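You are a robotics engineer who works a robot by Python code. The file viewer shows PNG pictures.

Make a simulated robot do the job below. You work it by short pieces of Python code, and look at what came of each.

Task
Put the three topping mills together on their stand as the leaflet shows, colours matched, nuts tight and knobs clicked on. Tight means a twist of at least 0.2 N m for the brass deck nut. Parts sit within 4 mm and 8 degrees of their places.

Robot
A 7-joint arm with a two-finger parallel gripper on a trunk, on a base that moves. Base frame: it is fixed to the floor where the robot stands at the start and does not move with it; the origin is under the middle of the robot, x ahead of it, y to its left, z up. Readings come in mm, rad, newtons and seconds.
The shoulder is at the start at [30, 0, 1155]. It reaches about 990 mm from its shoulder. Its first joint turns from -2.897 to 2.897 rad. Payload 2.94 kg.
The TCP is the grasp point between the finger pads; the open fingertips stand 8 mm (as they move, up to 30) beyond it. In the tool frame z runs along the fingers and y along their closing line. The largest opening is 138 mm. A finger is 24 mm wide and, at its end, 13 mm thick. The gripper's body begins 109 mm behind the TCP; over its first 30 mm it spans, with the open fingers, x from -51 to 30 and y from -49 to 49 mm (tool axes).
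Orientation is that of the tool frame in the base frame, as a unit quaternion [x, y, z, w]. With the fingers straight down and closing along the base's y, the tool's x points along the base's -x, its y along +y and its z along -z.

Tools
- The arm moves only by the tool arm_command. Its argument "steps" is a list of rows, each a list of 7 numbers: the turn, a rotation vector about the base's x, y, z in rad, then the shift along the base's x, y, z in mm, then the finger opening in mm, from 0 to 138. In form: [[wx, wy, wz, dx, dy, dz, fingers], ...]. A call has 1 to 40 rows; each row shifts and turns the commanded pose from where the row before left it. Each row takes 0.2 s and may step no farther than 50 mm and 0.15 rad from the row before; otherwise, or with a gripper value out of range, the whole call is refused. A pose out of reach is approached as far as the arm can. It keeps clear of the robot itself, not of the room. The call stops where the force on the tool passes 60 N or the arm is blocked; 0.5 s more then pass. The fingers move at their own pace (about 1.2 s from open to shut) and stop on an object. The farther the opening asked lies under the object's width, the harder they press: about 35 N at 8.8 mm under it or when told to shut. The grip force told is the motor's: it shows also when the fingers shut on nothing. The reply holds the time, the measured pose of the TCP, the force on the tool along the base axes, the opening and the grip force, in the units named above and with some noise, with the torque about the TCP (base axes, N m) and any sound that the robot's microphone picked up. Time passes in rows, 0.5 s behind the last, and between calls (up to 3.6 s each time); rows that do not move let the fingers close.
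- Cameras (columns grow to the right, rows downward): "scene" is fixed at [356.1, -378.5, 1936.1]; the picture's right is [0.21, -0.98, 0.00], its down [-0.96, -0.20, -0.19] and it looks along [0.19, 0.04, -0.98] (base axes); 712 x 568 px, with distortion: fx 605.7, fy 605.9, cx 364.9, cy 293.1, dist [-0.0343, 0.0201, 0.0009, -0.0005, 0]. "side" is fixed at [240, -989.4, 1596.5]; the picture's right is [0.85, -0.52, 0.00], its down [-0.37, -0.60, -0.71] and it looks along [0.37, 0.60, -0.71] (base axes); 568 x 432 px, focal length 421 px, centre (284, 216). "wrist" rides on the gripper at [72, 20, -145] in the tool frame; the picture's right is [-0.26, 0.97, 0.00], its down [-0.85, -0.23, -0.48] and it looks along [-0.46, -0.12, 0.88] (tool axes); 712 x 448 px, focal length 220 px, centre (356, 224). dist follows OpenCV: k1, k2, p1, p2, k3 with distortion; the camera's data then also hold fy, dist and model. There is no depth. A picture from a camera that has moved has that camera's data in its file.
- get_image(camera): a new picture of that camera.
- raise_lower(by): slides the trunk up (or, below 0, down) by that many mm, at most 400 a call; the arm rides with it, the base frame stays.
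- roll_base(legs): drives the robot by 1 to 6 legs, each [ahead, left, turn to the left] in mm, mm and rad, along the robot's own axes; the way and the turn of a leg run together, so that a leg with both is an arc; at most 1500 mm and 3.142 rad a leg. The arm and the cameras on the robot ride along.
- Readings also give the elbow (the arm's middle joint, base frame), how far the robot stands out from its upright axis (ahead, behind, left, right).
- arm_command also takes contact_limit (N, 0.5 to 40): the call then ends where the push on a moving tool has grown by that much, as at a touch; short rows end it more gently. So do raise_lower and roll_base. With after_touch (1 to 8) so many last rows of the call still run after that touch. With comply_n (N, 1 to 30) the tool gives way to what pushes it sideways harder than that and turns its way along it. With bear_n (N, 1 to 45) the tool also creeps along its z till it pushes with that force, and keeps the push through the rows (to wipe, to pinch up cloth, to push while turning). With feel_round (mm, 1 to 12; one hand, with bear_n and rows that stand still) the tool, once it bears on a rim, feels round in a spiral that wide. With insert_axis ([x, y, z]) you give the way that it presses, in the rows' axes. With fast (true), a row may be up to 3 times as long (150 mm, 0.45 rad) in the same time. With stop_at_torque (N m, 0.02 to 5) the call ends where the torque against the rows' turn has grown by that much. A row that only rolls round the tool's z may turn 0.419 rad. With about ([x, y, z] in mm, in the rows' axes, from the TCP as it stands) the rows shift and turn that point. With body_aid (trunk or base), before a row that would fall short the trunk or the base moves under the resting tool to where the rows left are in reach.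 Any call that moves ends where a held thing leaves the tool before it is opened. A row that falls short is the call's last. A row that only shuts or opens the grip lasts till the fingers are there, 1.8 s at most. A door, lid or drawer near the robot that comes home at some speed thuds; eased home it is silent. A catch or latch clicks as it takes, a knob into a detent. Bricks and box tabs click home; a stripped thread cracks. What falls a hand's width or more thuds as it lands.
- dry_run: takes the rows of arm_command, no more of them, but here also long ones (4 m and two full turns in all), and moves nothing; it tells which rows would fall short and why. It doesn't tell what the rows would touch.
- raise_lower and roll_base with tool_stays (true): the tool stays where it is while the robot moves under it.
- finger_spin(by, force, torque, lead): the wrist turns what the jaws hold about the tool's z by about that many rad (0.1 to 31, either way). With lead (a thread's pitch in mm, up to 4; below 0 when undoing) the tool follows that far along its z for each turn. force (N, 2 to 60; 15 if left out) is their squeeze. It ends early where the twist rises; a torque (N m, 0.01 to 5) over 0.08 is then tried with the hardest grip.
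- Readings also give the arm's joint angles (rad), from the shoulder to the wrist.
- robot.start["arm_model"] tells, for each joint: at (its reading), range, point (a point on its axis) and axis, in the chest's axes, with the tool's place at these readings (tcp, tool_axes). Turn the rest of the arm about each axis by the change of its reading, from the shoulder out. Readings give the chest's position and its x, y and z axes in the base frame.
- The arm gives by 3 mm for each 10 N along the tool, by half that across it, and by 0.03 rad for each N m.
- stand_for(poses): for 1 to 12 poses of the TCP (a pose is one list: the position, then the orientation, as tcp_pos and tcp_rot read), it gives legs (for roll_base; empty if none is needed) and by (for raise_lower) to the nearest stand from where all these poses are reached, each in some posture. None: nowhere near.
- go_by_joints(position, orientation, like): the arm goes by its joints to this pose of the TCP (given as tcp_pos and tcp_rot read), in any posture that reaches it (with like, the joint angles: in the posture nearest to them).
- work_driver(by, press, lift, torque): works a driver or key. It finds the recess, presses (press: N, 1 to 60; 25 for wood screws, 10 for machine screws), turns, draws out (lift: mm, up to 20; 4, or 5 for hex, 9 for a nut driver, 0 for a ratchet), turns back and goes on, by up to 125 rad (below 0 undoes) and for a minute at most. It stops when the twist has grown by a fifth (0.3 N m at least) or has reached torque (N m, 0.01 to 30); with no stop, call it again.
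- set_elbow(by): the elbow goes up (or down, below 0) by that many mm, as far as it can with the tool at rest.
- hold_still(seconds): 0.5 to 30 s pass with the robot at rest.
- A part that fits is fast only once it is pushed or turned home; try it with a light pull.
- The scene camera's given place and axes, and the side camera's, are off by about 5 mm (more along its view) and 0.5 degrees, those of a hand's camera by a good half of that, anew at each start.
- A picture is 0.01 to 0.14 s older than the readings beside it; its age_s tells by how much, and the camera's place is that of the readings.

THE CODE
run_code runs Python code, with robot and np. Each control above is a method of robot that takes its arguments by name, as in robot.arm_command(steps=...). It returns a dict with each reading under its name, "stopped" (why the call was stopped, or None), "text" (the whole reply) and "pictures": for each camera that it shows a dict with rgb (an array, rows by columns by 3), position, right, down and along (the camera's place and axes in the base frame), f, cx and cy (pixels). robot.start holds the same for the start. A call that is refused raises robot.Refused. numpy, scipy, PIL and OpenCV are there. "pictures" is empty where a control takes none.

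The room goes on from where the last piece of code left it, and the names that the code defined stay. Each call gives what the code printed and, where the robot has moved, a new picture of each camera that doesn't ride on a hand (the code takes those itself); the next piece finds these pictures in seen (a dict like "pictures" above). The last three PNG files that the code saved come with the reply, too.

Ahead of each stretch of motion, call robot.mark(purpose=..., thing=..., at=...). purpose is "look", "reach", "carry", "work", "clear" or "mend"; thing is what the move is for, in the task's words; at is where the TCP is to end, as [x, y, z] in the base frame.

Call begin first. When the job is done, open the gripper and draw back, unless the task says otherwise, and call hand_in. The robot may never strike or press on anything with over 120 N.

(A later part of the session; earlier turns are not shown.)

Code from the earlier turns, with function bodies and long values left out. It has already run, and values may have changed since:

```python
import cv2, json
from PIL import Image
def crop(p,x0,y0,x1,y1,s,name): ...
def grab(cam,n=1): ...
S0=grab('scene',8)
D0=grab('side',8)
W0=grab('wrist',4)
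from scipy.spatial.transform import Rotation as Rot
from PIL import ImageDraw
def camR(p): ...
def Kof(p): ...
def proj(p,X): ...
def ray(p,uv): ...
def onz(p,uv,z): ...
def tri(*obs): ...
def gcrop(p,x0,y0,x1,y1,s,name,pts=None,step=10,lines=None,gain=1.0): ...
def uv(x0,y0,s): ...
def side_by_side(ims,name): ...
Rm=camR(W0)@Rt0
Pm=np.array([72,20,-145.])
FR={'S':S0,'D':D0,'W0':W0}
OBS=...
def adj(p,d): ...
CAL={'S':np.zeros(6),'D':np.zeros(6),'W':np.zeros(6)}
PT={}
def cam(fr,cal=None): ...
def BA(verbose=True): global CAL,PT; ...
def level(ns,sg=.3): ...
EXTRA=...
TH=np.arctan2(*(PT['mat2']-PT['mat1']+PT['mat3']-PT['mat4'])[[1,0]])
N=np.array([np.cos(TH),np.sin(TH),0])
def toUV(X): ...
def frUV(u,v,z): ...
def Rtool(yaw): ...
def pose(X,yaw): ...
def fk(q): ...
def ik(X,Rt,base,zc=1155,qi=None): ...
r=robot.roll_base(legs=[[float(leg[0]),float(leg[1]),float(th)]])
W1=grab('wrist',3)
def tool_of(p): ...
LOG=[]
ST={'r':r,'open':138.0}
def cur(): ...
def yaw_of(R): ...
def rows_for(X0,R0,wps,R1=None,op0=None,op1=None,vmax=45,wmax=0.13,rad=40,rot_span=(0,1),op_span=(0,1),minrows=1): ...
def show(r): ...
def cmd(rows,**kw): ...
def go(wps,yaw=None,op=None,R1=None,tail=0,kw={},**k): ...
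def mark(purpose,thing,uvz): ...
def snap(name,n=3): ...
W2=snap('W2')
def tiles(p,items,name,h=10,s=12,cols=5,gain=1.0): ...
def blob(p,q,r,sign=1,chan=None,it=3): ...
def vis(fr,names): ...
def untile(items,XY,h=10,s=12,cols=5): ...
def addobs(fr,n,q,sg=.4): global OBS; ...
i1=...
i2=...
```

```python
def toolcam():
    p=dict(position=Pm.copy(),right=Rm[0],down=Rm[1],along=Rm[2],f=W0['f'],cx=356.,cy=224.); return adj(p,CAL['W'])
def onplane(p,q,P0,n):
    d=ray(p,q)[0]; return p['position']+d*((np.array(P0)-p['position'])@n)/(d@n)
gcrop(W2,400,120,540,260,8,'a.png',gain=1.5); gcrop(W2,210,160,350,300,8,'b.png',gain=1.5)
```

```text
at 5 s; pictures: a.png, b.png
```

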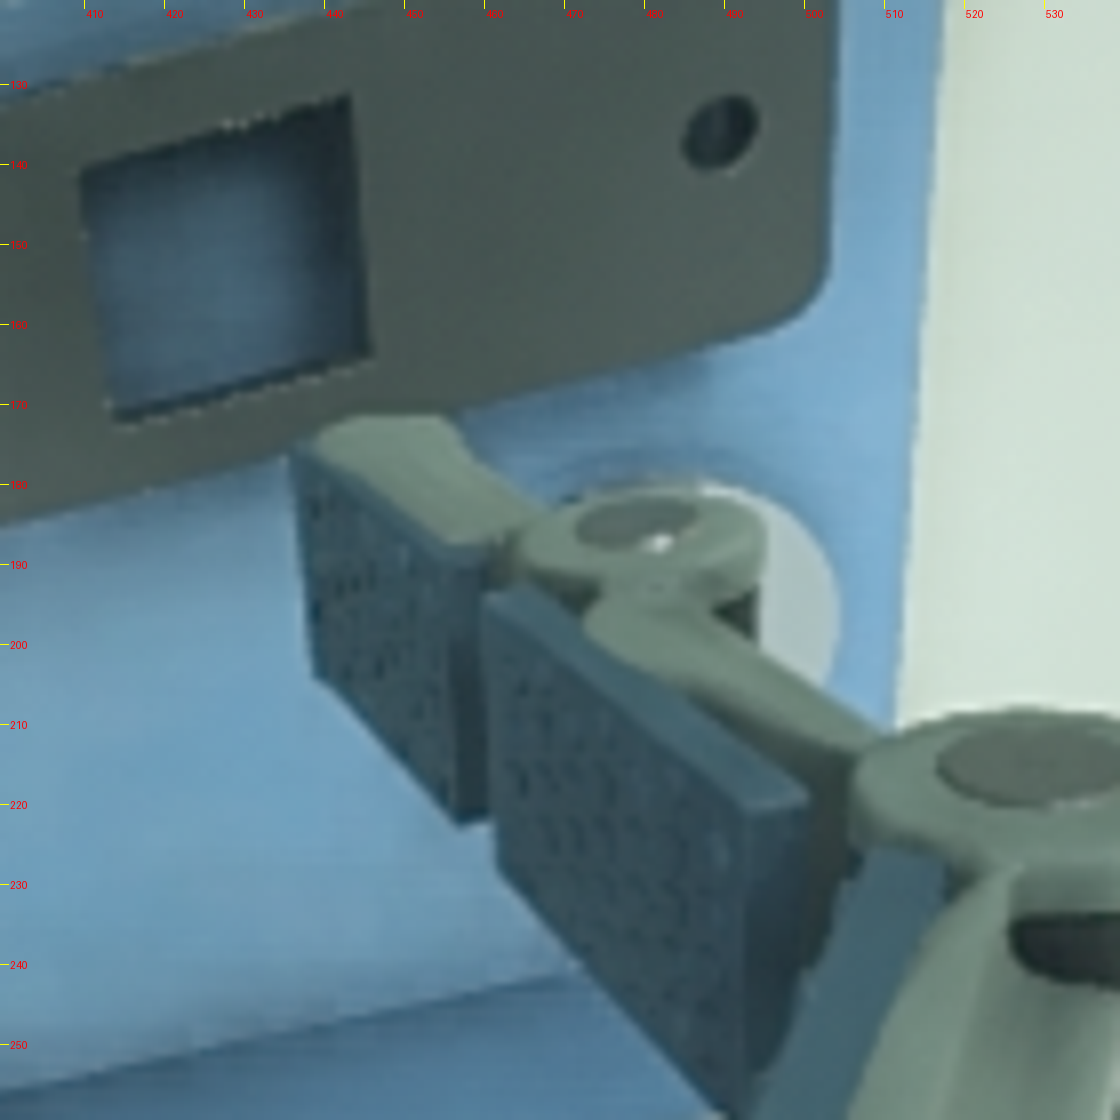

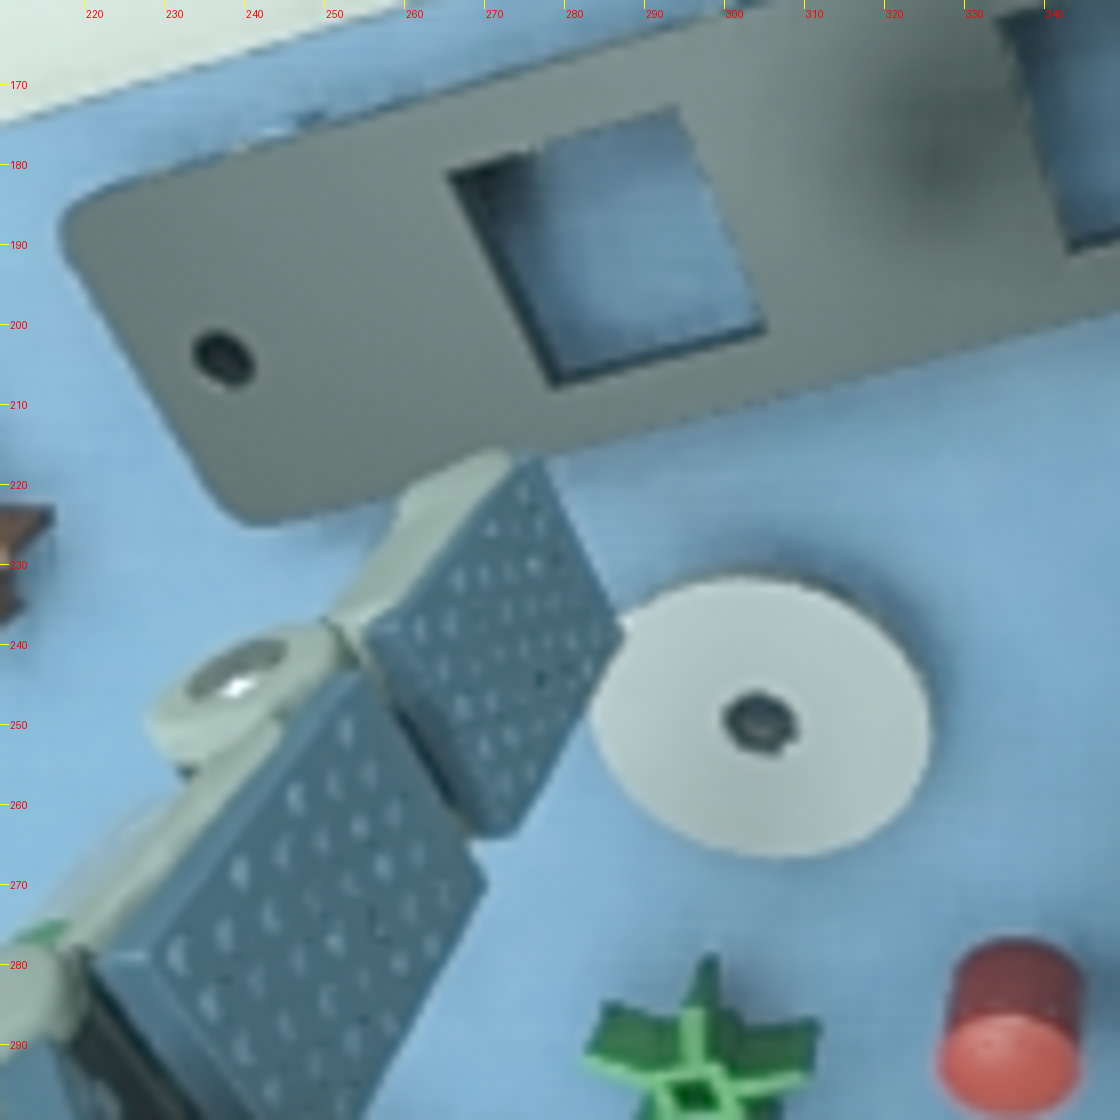

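```python
a=uv(400,120,8);b=uv(210,160,8)
for q in [a(79,170),a(351,93),a(373,357),a(113,425),b(446,174),b(679,105),b(767,331),b(553,390),a(0,527),a(0,103),b(900,370),b(500,72)]:
    print(toUV(onz(cam('W2'),q,826)))
tc=toolcam()
print('R pad'); 
for q in [a(290,452),a(314,678),a(448,556),a(457,826),a(485,600),a(741,812)]: print(onplane(tc,q,[0,63.2,0],[0,1,0]), onplane(tc,q,[12,0,0],[1,0,0]))
print('L pad')
for q in [b(538,452),b(627,635),b(395,628),b(505,838),b(360,672),b(145,958)]: print(onplane(tc,q,[0,-63.2,0],[0,1,0]), onplane(tc,q,[12,0,0],[1,0,0]))
print('outer',[onplane(tc,q,[12,0,0],[1,0,0]) for q in (a(445,417),a(765,530),b(147,720))])
a=uv(395,160,6);b=uv(185,205,6)
print('open138',[onplane(tc,q,[0,69.1,0],[0,1,0]) for q in (a(315,92),a(326,272))],[onplane(tc,q,[0,-69.1,0],[0,1,0]) for q in (b(492,97),b(571,241))])
```

```text
[ 534.98 -193.3   826.  ]
[ 534.8  -157.42  826.  ]
[ 570.47 -157.19  826.  ]
[ 570.6 -193.8  826. ]
[ 535.47 -363.32  826.  ]
[ 534.89 -326.19  826.  ]
[ 570.97 -326.84  826.  ]
[ 571.57 -362.85  826.  ]
[ 581.42 -212.03  826.  ]
[ 523.96 -202.09  826.  ]
[ 582.43 -309.27  826.  ]
[ 523.79 -349.06  826.  ]
R pad
[ 9.34 63.2  14.97] [12.   61.25  7.88]
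[-13.92  63.2   14.35] [ 12.    49.5  -35.29]
[ 12.74  63.2  -22.82] [ 12.    63.78 -21.21]
[-11.11  63.2  -21.5 ] [ 12.    50.56 -57.03]
[ 11.78  63.2  -29.29] [ 12.    63.03 -29.73]
[ 12.54  63.2  -62.49] [ 12.    63.62 -61.7 ]
L pad
[ 10.68 -63.2   11.25] [ 12.   -61.36   7.74]
[-11.5  -63.2   11.02] [ 12.   -39.31 -34.38]
[ 11.91 -63.2  -23.51] [ 12.   -63.07 -23.71]
[ -9.71 -63.2  -24.63] [ 12.   -40.63 -57.74]
[ 12.09 -63.2  -30.28] [ 12.   -63.34 -30.09]
[ 12.29 -63.2  -62.66] [ 12.   -63.61 -62.25]
outer [array([12.  , 74.3 ,  6.94]), array([ 12.  ,  81.94, -29.19]), array([ 12.  , -82.44, -29.66])]
open138 [array([10.67, 69.1 ,  8.21]), array([-13.6 ,  69.1 ,   9.02])] [array([ 11.52, -69.1 ,   4.59]), array([-12.1 , -69.1 ,   5.41])]
at 5 s; pictures: none, as the robot has not moved
```

```python
mark('reach','deck',(553,-260.4,824))
go([(553,-260.4,848)],yaw=0.1,op=138)
W3=snap('W3'); crop(W3,120,80,600,340,3,'a.png')
for n in ['deckh1','deckh2']:
    q=proj(cam('W3'),PT[n])[0]; q2=blob(W3,q,10); print(n,q,q2,toUV(onz(cam('W3'),q2,826)))
```

```text
t 5.6 stop: None | uvz [ 551.02 -258.53  848.55] read [ 551.37 -258.68  847.8 ] yaw-TH -0.05 tilt [0.02 0.19] F [-0.61  0.21  0.3 ] Tq [ 0.    0.02 -0.01] open 138.0 grip 0.0
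    ["joints allow a turn about the tool's z of: [4.538, -3.665]"]
deckh1 [548.72 157.92] [551.16 156.6 ] [ 551.91 -109.25  826.  ]
deckh2 [198.76 245.2 ] [198.4  245.14] [ 553.34 -410.55  826.  ]
at 6 s; pictures: scene, side, a.png
```

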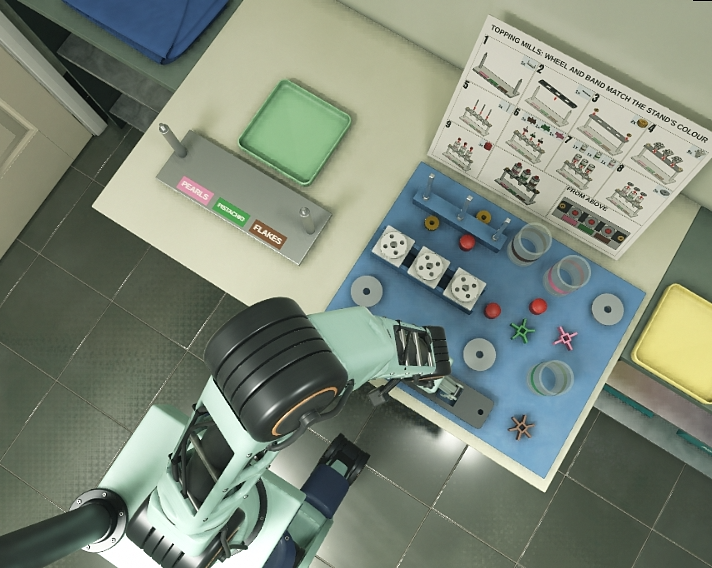

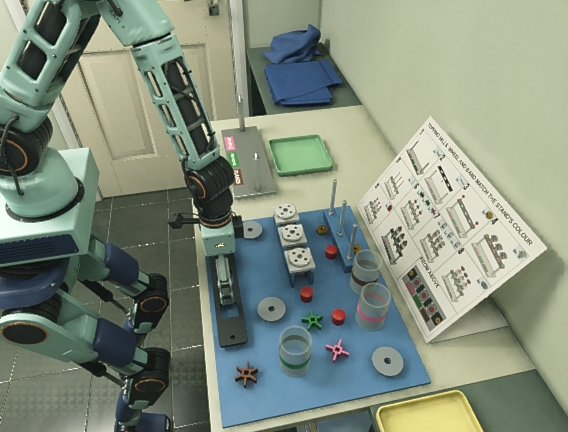

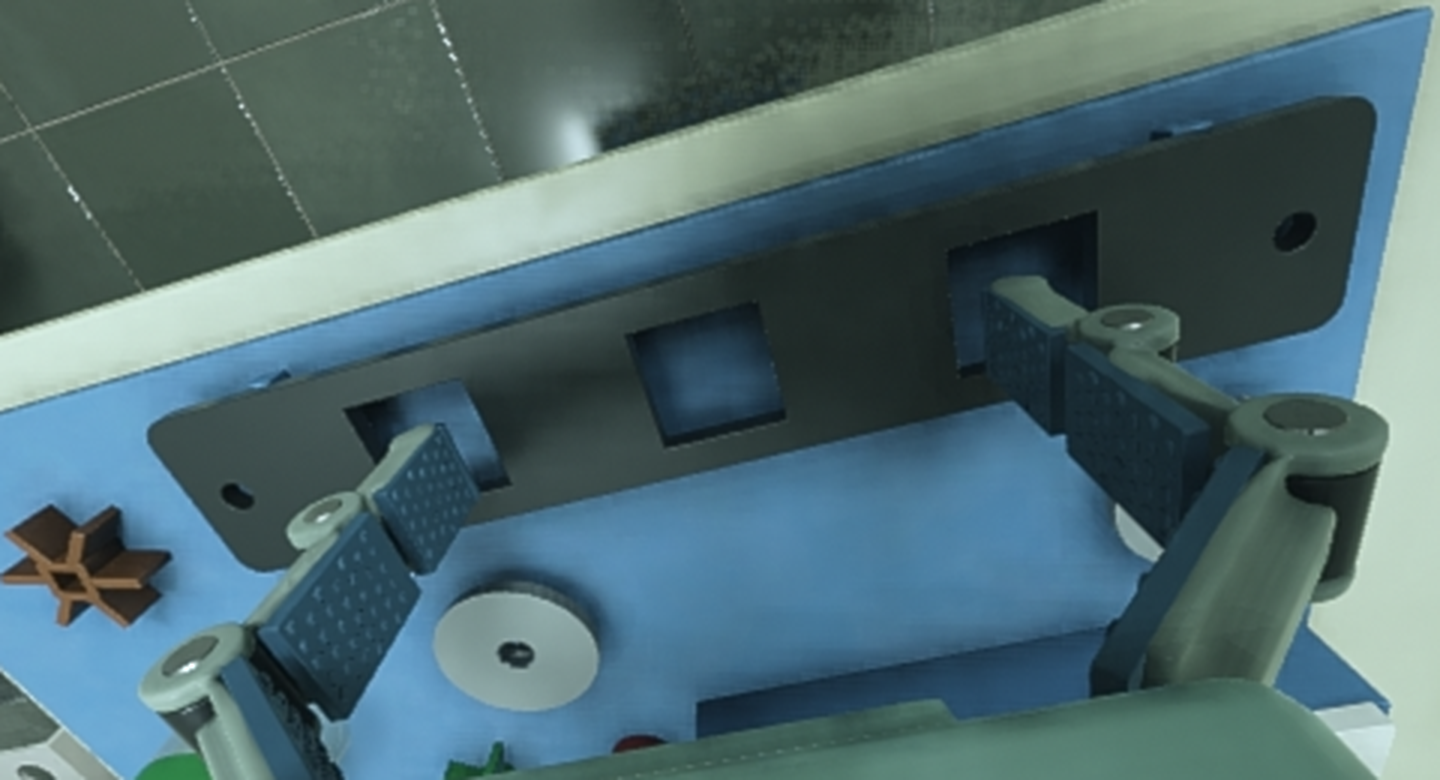

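```python
for i in range(3): print(toUV(cur()[0]))
print(toUV(tool_of(W3)[0]), ST['r']['joint angles'], ST['r']['chest position'])
a=uv(120,80,3)
for n in ['deckh1','deckh2']:
    addobs('W3',n,blob(W3,proj(cam('W3'),PT[n])[0],10),.3)
addobs('W3','lid2',a(516,654),.5); addobs('W3','whB',a(65,581),.7); addobs('W3','mat1',a(1433,9),.6)
BA()
for n in ['deckh1','deckh2','mat1','lid2']: print(n,toUV(PT[n]))
gcrop(W3,400,120,540,260,8,'a.png',gain=1.5); gcrop(W3,190,160,330,300,8,'b.png',gain=1.5)
```

```text
[ 551.02 -258.53  848.55]
[ 551.02 -258.53  848.55]
[ 551.02 -258.53  848.55]
[ 551.02 -258.53  848.55] [0.094, 0.593, -0.335, 2.253, 0.525, 0.37, -0.867] [135.1, -174.5, 1155.5]
S rms 0.18 []
D rms 0.5 [('postRtop', array([1.5, 3.9]))]
W0 rms 0.5 [('st_c3', array([0.5, 2.2]))]
W1 rms 0.26 []
W2 rms 0.19 []
W3 rms 0.18 []
S [-5.17  4.64  5.02] [0.72 0.37 0.46]
D [-1.58 -1.53  1.7 ] [ 0.12 -0.46  0.3 ]
W [-0.48  2.64  0.71] [0.16 0.14 0.29]
W0 [ 0.01  0.12 -0.24] [0.05 0.01 0.01]
W1 [ 0.16 -0.06  0.1 ] [-0.03 -0.03 -0.01]
W2 [ 0.03 -0.14 -0.28] [-0.02 -0.    0.02]
W3 [-0.23  0.13  0.73] [ 0.01  0.03 -0.01]
deckh1 [ 551.59 -110.81  826.9 ]
deckh2 [ 553.1  -409.81  826.82]
mat1 [512.82 -72.24 807.9 ]
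lid2 [ 641.62 -357.03  821.55]
at 6 s; pictures: a.png, b.png
```

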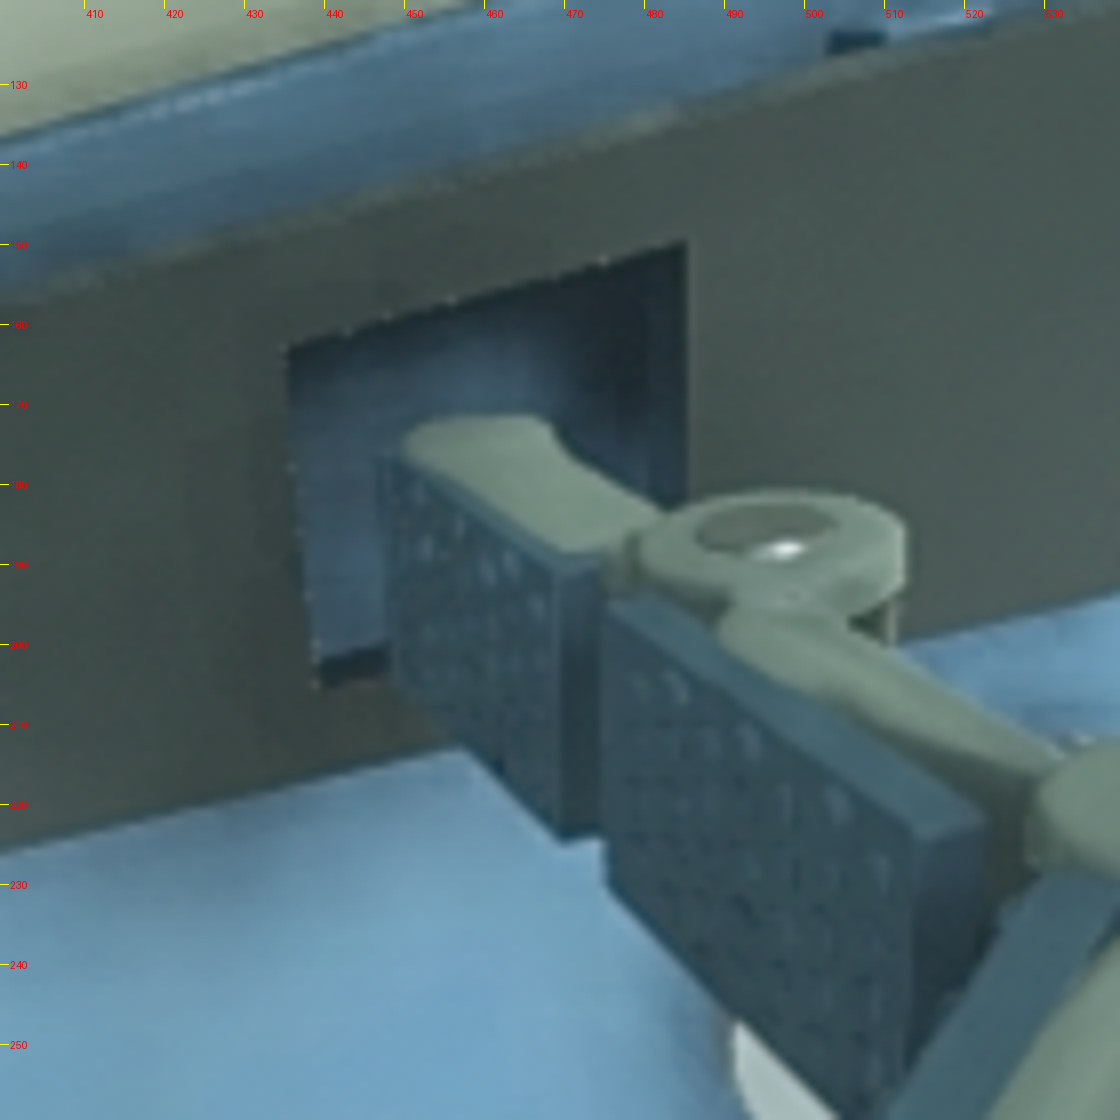

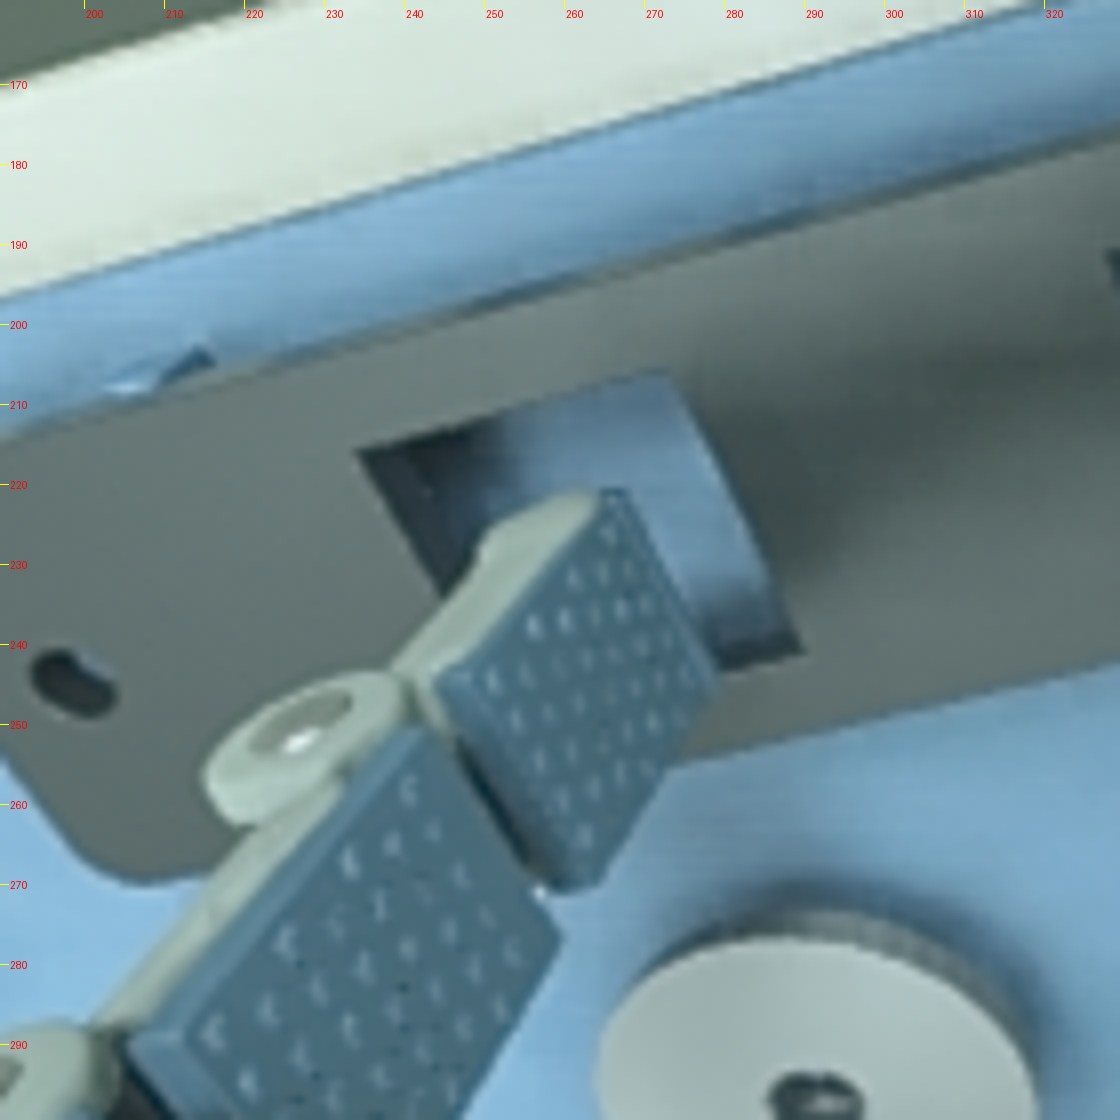

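```python
a=uv(400,120,8);b=uv(190,160,8)
Xt,Rt=tool_of(W3)
for q in [a(287,347),a(688,238),a(318,690),b(355,453),b(670,370),b(808,652)]:
    X=onz(cam('W3'),q,827.5); print(toUV(X),Rt.T@(X-Xt))
print('thick',[toUV(onplane(cam('W3'),q,frUV(570.3,0,0),N)) for q in (a(350,682),a(350,653))])
go([(552.3,-260.2,838),(552.3,-260.2,826)],yaw=0.29,kw=dict(contact_limit=5),vmax=8,rad=5)
```

```text
[ 533.67 -193.04  827.5 ] [17.33 65.47 21.13]
[ 533.2  -156.98  827.5 ] [ 17.83 101.53  21.14]
[ 569.77 -193.27  827.5 ] [-18.76  65.27  21.01]
[ 534.6  -362.45  827.5 ] [  16.26 -103.93   21.08]
[ 534.42 -325.85  827.5 ] [ 16.47 -67.34  21.09]
[ 570.28 -325.77  827.5 ] [-19.38 -67.22  20.97]
thick [array([ 570.3 , -189.69,  826.37]), array([ 570.3, -187.5,  819.9])]
t 7.0 stop: stopped in row 4: the force on the tool changed by as much as was asked; the commanded pose now lies on the row's line, as far along as the tool got | uvz [ 553.43 -261.3   834.49] read [ 555.59 -261.83  832.4 ] yaw-TH 0.41 tilt [ 0.32 -0.32] F [0.63 0.02 0.2 ] Tq [-0.    0.01  0.  ] open 138.0 grip 0.1
    ["joints allow a turn about the tool's z of: [4.538, -3.665]", "stopped in row 4: the force on the tool changed by as much as was asked; the commanded pose now lies on the row's line, as far along as the tool got"]
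at 7 s; pictures: scene, side
```

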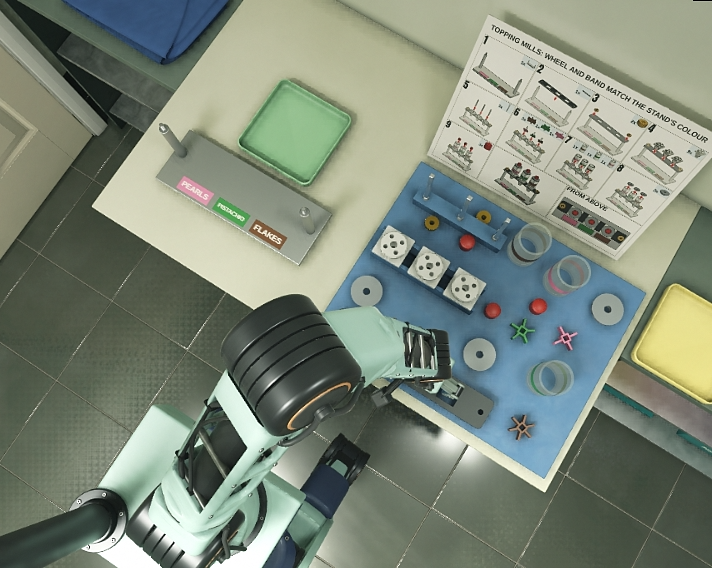

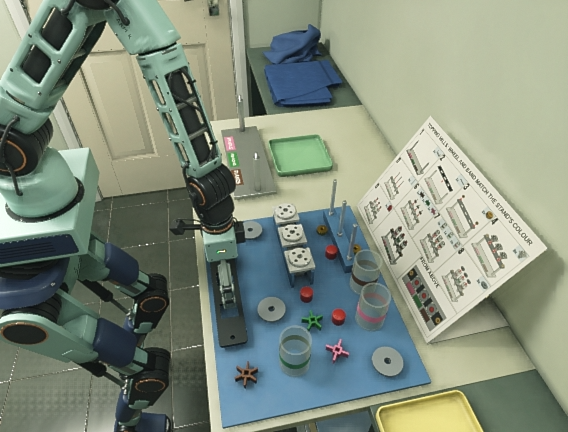

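```python
W4=snap('W4'); print(toUV(tool_of(W4)[0]))
side_by_side([gcrop(W4,420,140,520,240,7,None,gain=1.6),gcrop(W4,215,190,315,290,7,None,gain=1.3)],'a.png')
for n in ['deckh1','deckh2']:
    q=proj(cam('W4'),PT[n])[0]; q2=blob(W4,q,11); print(n,q,q2,toUV(onz(cam('W4'),q2,827)))
print(ST['r']['text'])
```

```text
[ 553.43 -261.3   834.49]
deckh1 [569.31 158.38] [570.71 156.96] [ 550.75 -110.16  827.  ]
deckh2 [187.67 250.74] [187.2  249.48] [ 551.78 -409.21  827.  ]
time: 7.0
tcp_pos: [433.4, -435.2, 832.4]
tcp_rot: [0.169, 0.986, 0.001, 0.003]
ft_force: [0.6, -0.2, 0.2]
torque: [0.0, 0.01, 0.0]
opening: 138.0
grip_force: 0.1
joint angles: [0.122, 0.634, -0.316, 2.241, 0.597, 0.346, -0.953]
elbow: [371.2, -302.4, 1426.4]
joints allow a turn about the tool's z of: [4.538, -3.665]
trunk travel left (down, up): [-375.0, 79.0]
robot x, y, heading: [132.2, -175.0, -0.344]
stands out: [420.0, 283.0, 283.0, 283.0]
chest position: [135.3, -174.8, 1155.2]
chest axes: [[0.9409, -0.3387, -0.0001], [0.3387, 0.9409, 0.0], [0.0, -0.0001, 1.0]]
stopped in row 4: the force on the tool changed by as much as was asked; the commanded pose now lies on the row's line, as far along as the tool got
at 7 s; pictures: a.png
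```

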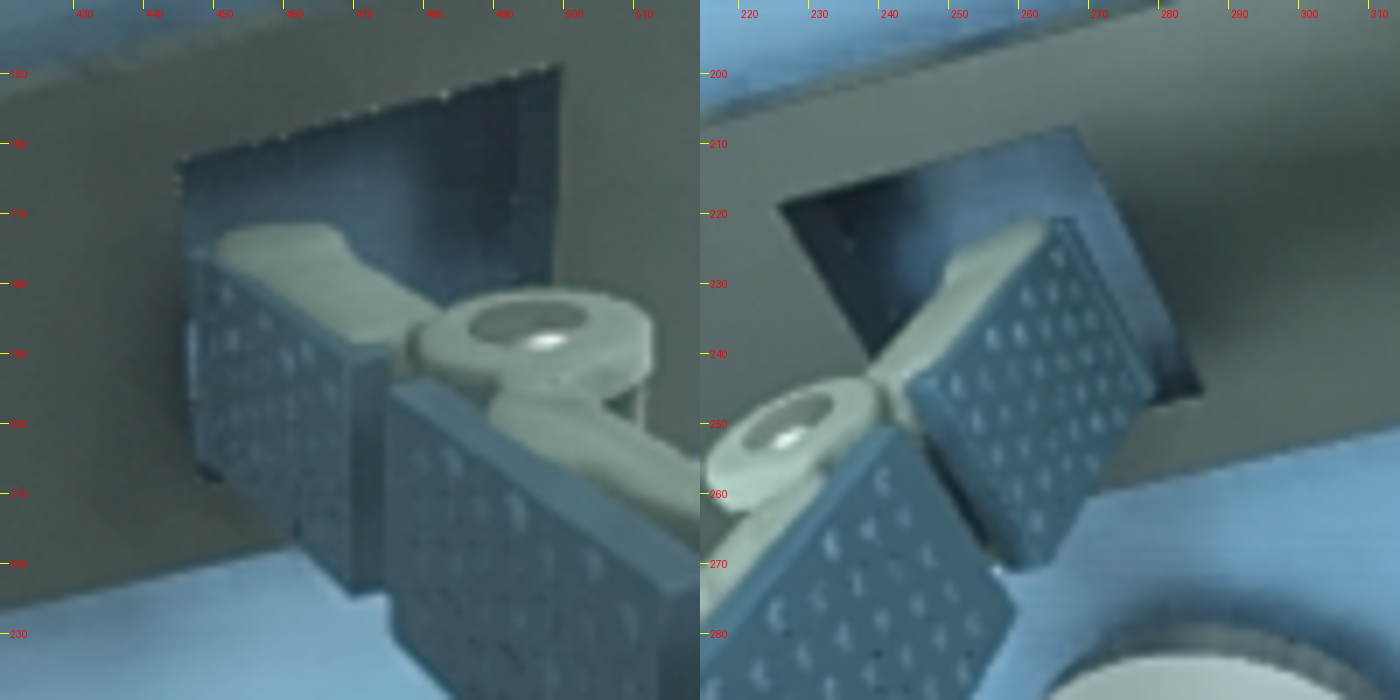

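```python
def rel(steps,op=None,**kw):
    op=ST['open'] if op is None else op
    rows=[]
    for s_ in steps:
        s_=list(s_); dy=np.radians(s_[3]) if len(s_)>3 else 0.
        rows.append([0.,0.,float(dy)]+[float(x) for x in frUV(*s_[:3])]+[float(s_[4] if len(s_)>4 else op)])
    return cmd(rows,**kw)
rel([(-1.2,1.6,0,-0.1),(0,0,-4),(0,0,-4)],contact_limit=6)
W5=snap('W5')
side_by_side([gcrop(W5,420,140,520,240,7,None,gain=1.6),gcrop(W5,215,190,315,290,7,None,gain=1.3)],'a.png')
```

```text
t 8.0 stop: None | uvz [ 552.91 -259.49  824.71] read [ 553.51 -259.6   823.3 ] yaw-TH 0.36 tilt [ 0.27 -0.24] F [0.11 0.57 0.7 ] Tq [-0.    0.01  0.  ] open 138.0 grip 0.0
    ["joints allow a turn about the tool's z of: [4.538, -3.665]"]
at 8 s; pictures: scene, side, a.png
```

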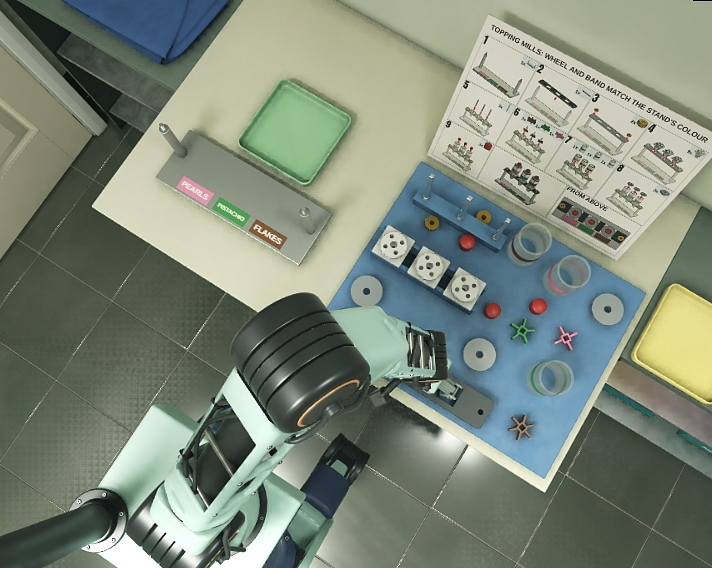

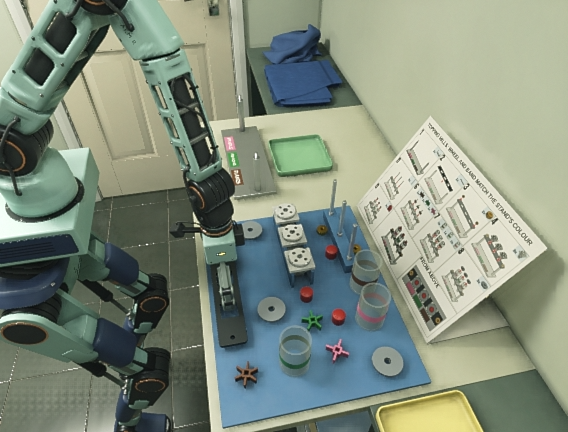

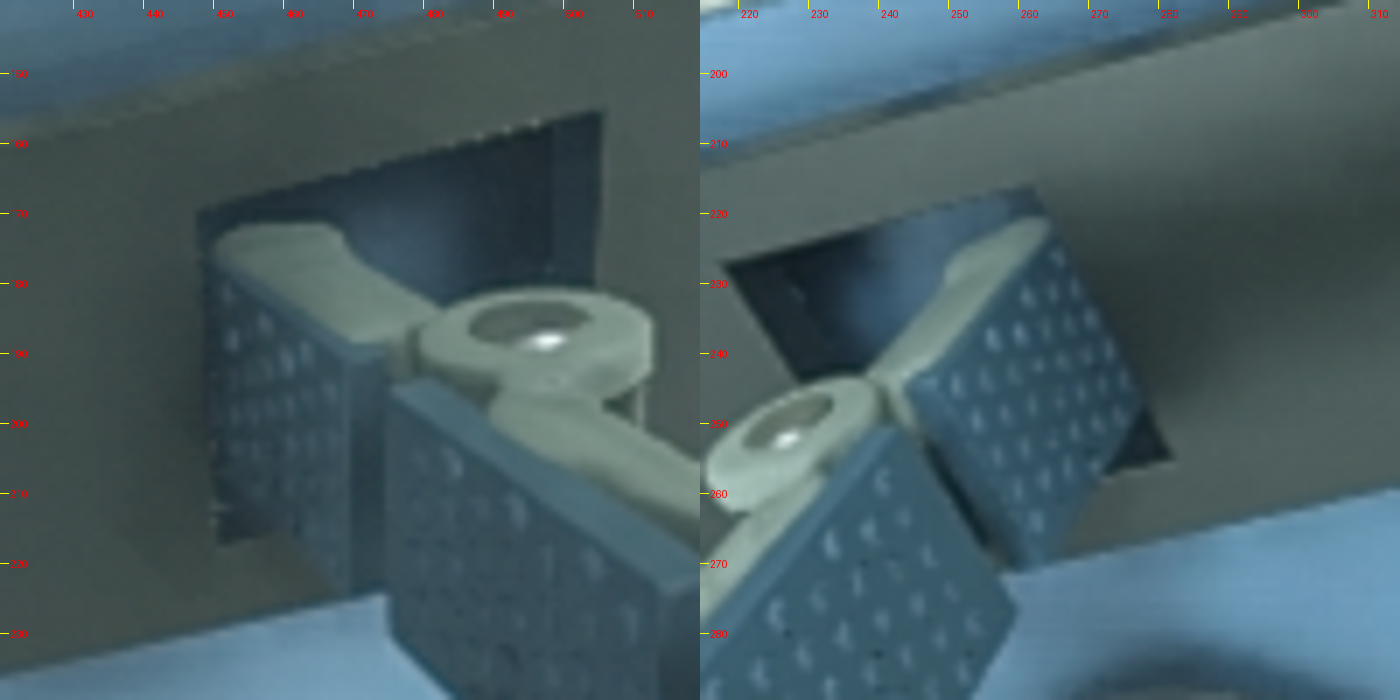

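```python
rel([(0,0,0)],op=121)
W6=snap('W6')
mark('carry','deck',(674,185,926))
go([(553,-259.5,900),(570,-150,975),(595,45,990)],yaw=0,rad=60)
W7=snap('W7'); crop(W7,0,0,712,448,2,'a.png')
for f in ['W6','W7']:
    tc=toolcam()
    for y in (150,-150):
        q=proj(tc,[0,y,-2])[0]; q2=blob(FR[f],q,11); print(f,q,q2,onplane(tc,q2,[0,0,-2.3],[0,0,1]))
```

```text
t 8.8 stop: None | uvz [ 554.2  -259.73  824.33] read [ 553.01 -260.    824.6 ] yaw-TH 0.36 tilt [ 0.27 -0.34] F [-0.03  0.09  2.  ] Tq [0.49 0.02 0.03] open 133.8 grip 34.4
    ['mean force: [-0.09, 0.05, 1.43]', "joints allow a turn about the tool's z of: [4.538, -3.665]"]
t 11.6 stop: None | uvz [591.41  44.87 990.42] read [591.9   44.38 990.5 ] yaw-TH 0.20 tilt [-0.27  0.3 ] F [ 0.23 -0.34 -0.6 ] Tq [-0.02 -0.02  0.  ] open 133.8 grip 35.3
    ["joints allow a turn about the tool's z of: [3.491, -3.491]"]
W6 [582.04 163.27] [578.81 163.07] [  0.82 147.71  -2.3 ]
W6 [179.88 258.81] [178.64 258.33] [   0.83 -150.32   -2.3 ]
W7 [582.04 163.27] [579.2  162.95] [  0.83 147.94  -2.3 ]
W7 [179.88 258.81] [178.57 258.49] [   0.71 -150.48   -2.3 ]
at 12 s; pictures: scene, side, a.png
```

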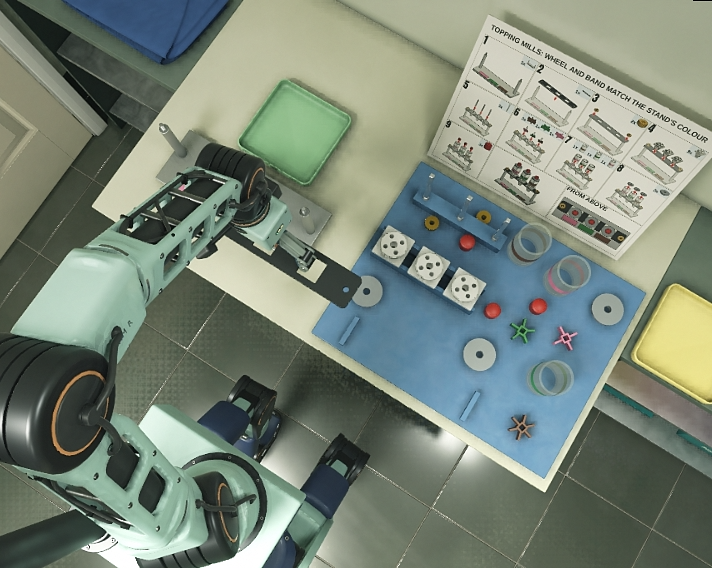

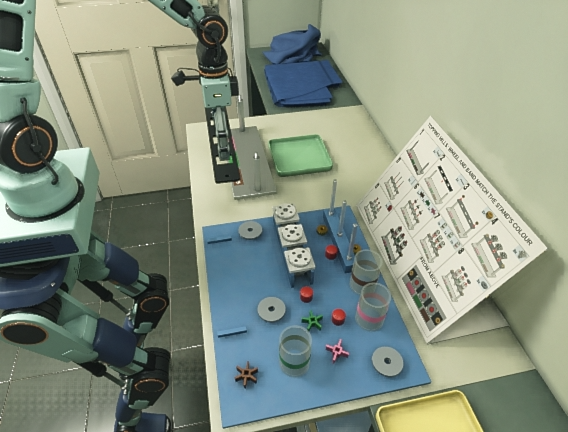

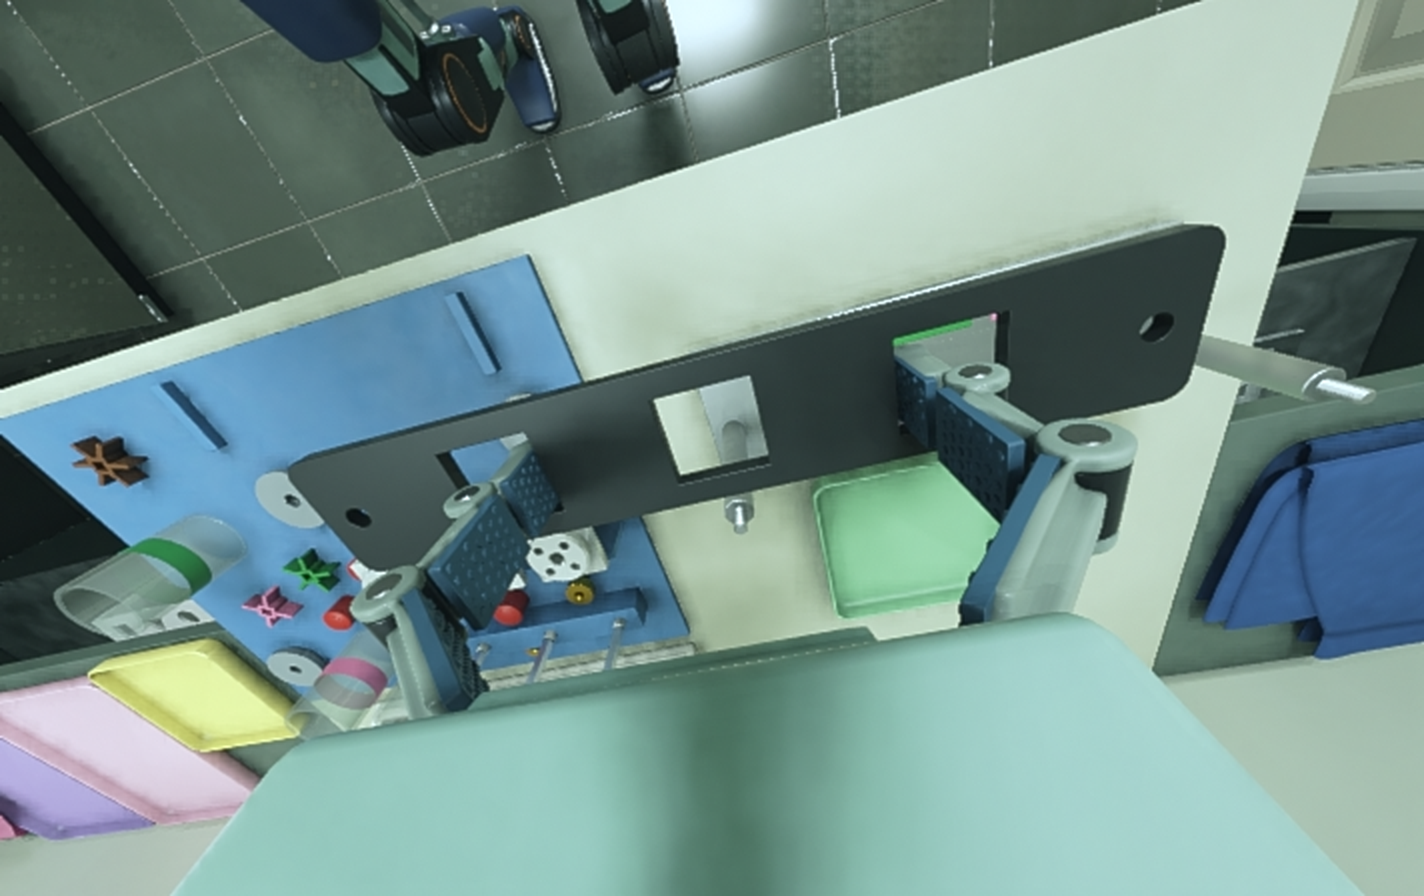

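```python
side_by_side([gcrop(W7,635,170,700,215,10,None,step=5),gcrop(W7,350,235,390,280,10,None,step=5),gcrop(W1,610,235,645,260,10,None,step=5)],'a.png')
side_by_side([gcrop(S0,150,115,195,165,14,None,step=5),gcrop(S0,290,198,325,240,14,None,step=5)],'b.png')
side_by_side([gcrop(D0,228,88,252,138,14,None,step=5),gcrop(D0,244,146,268,196,14,None,step=5)],'c.png')
```

```text
at 12 s; pictures: a.png, b.png, c.png
```

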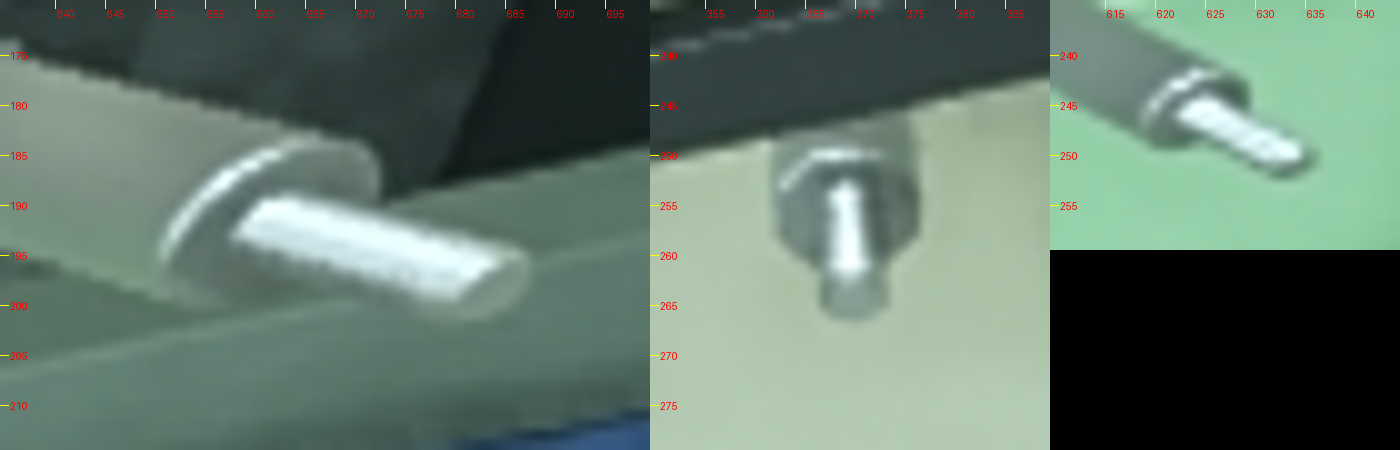

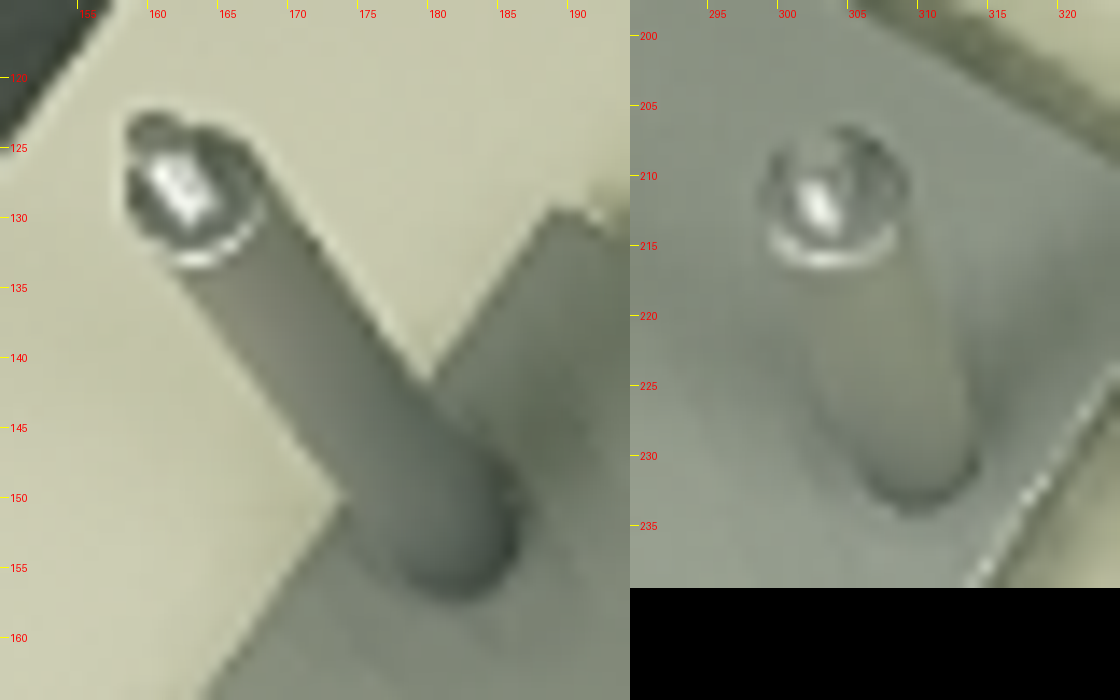

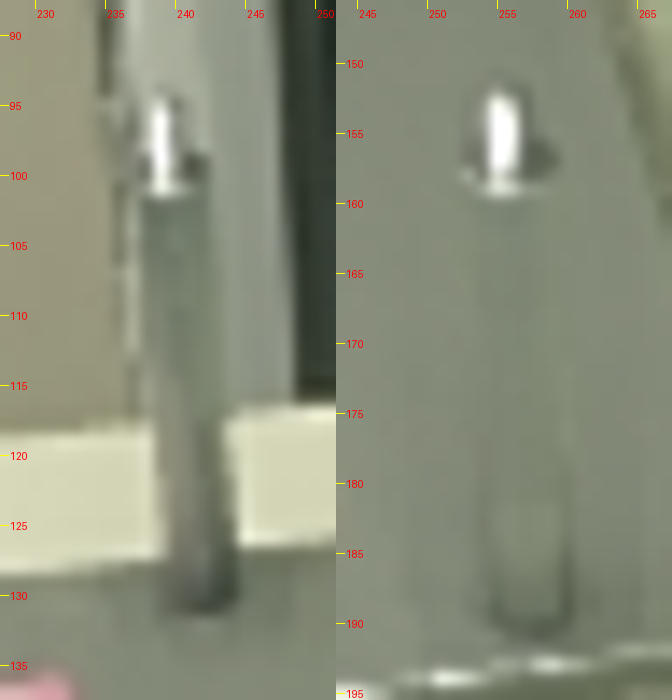

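```python
for fr,n,q,sg in [('W7','postLtop',(683,198),.6),('W7','postLsh',(661.7,192),.7),('W7','postRtop',(369.8,264.1),.3),('W7','postRsh',(369.2,256),.4),('W1','postRtop',(633.7,250.5),.5),('W1','postRsh',(624.2,245.5),.5),
 ('S','postLtop',(160.5,124.4),.35),('S','postLsh',(163.2,128.2),.3),('S','postRtop',(302.5,208.6),.5),('S','postRsh',(304,211.3),.3),('D','postLtop',(239.3,94.3),.6),('D','postLsh',(239.9,99.6),.5),('D','postRtop',(255.7,151.8),.6),('D','postRsh',(256.1,156.9),.5)]: addobs(fr,n,q,sg)
def vert(a_,b_): return lambda g:(g(a_)-g(b_))[:2]/.1
EXTRA+=[vert('postLtop','postLsh'),vert('postRtop','postRsh'),level(['postLtop','postRtop'],.1),level(['postLsh','postRsh'],.1)]
i7=vis('W7',['mat1','mat2','body1','nut1','lid2','lid3','whB','whG','whP','knob1','knob3','sh1col'])
tiles(W7,i7,'a.png')
```

```text
at 12 s; pictures: a.png
```

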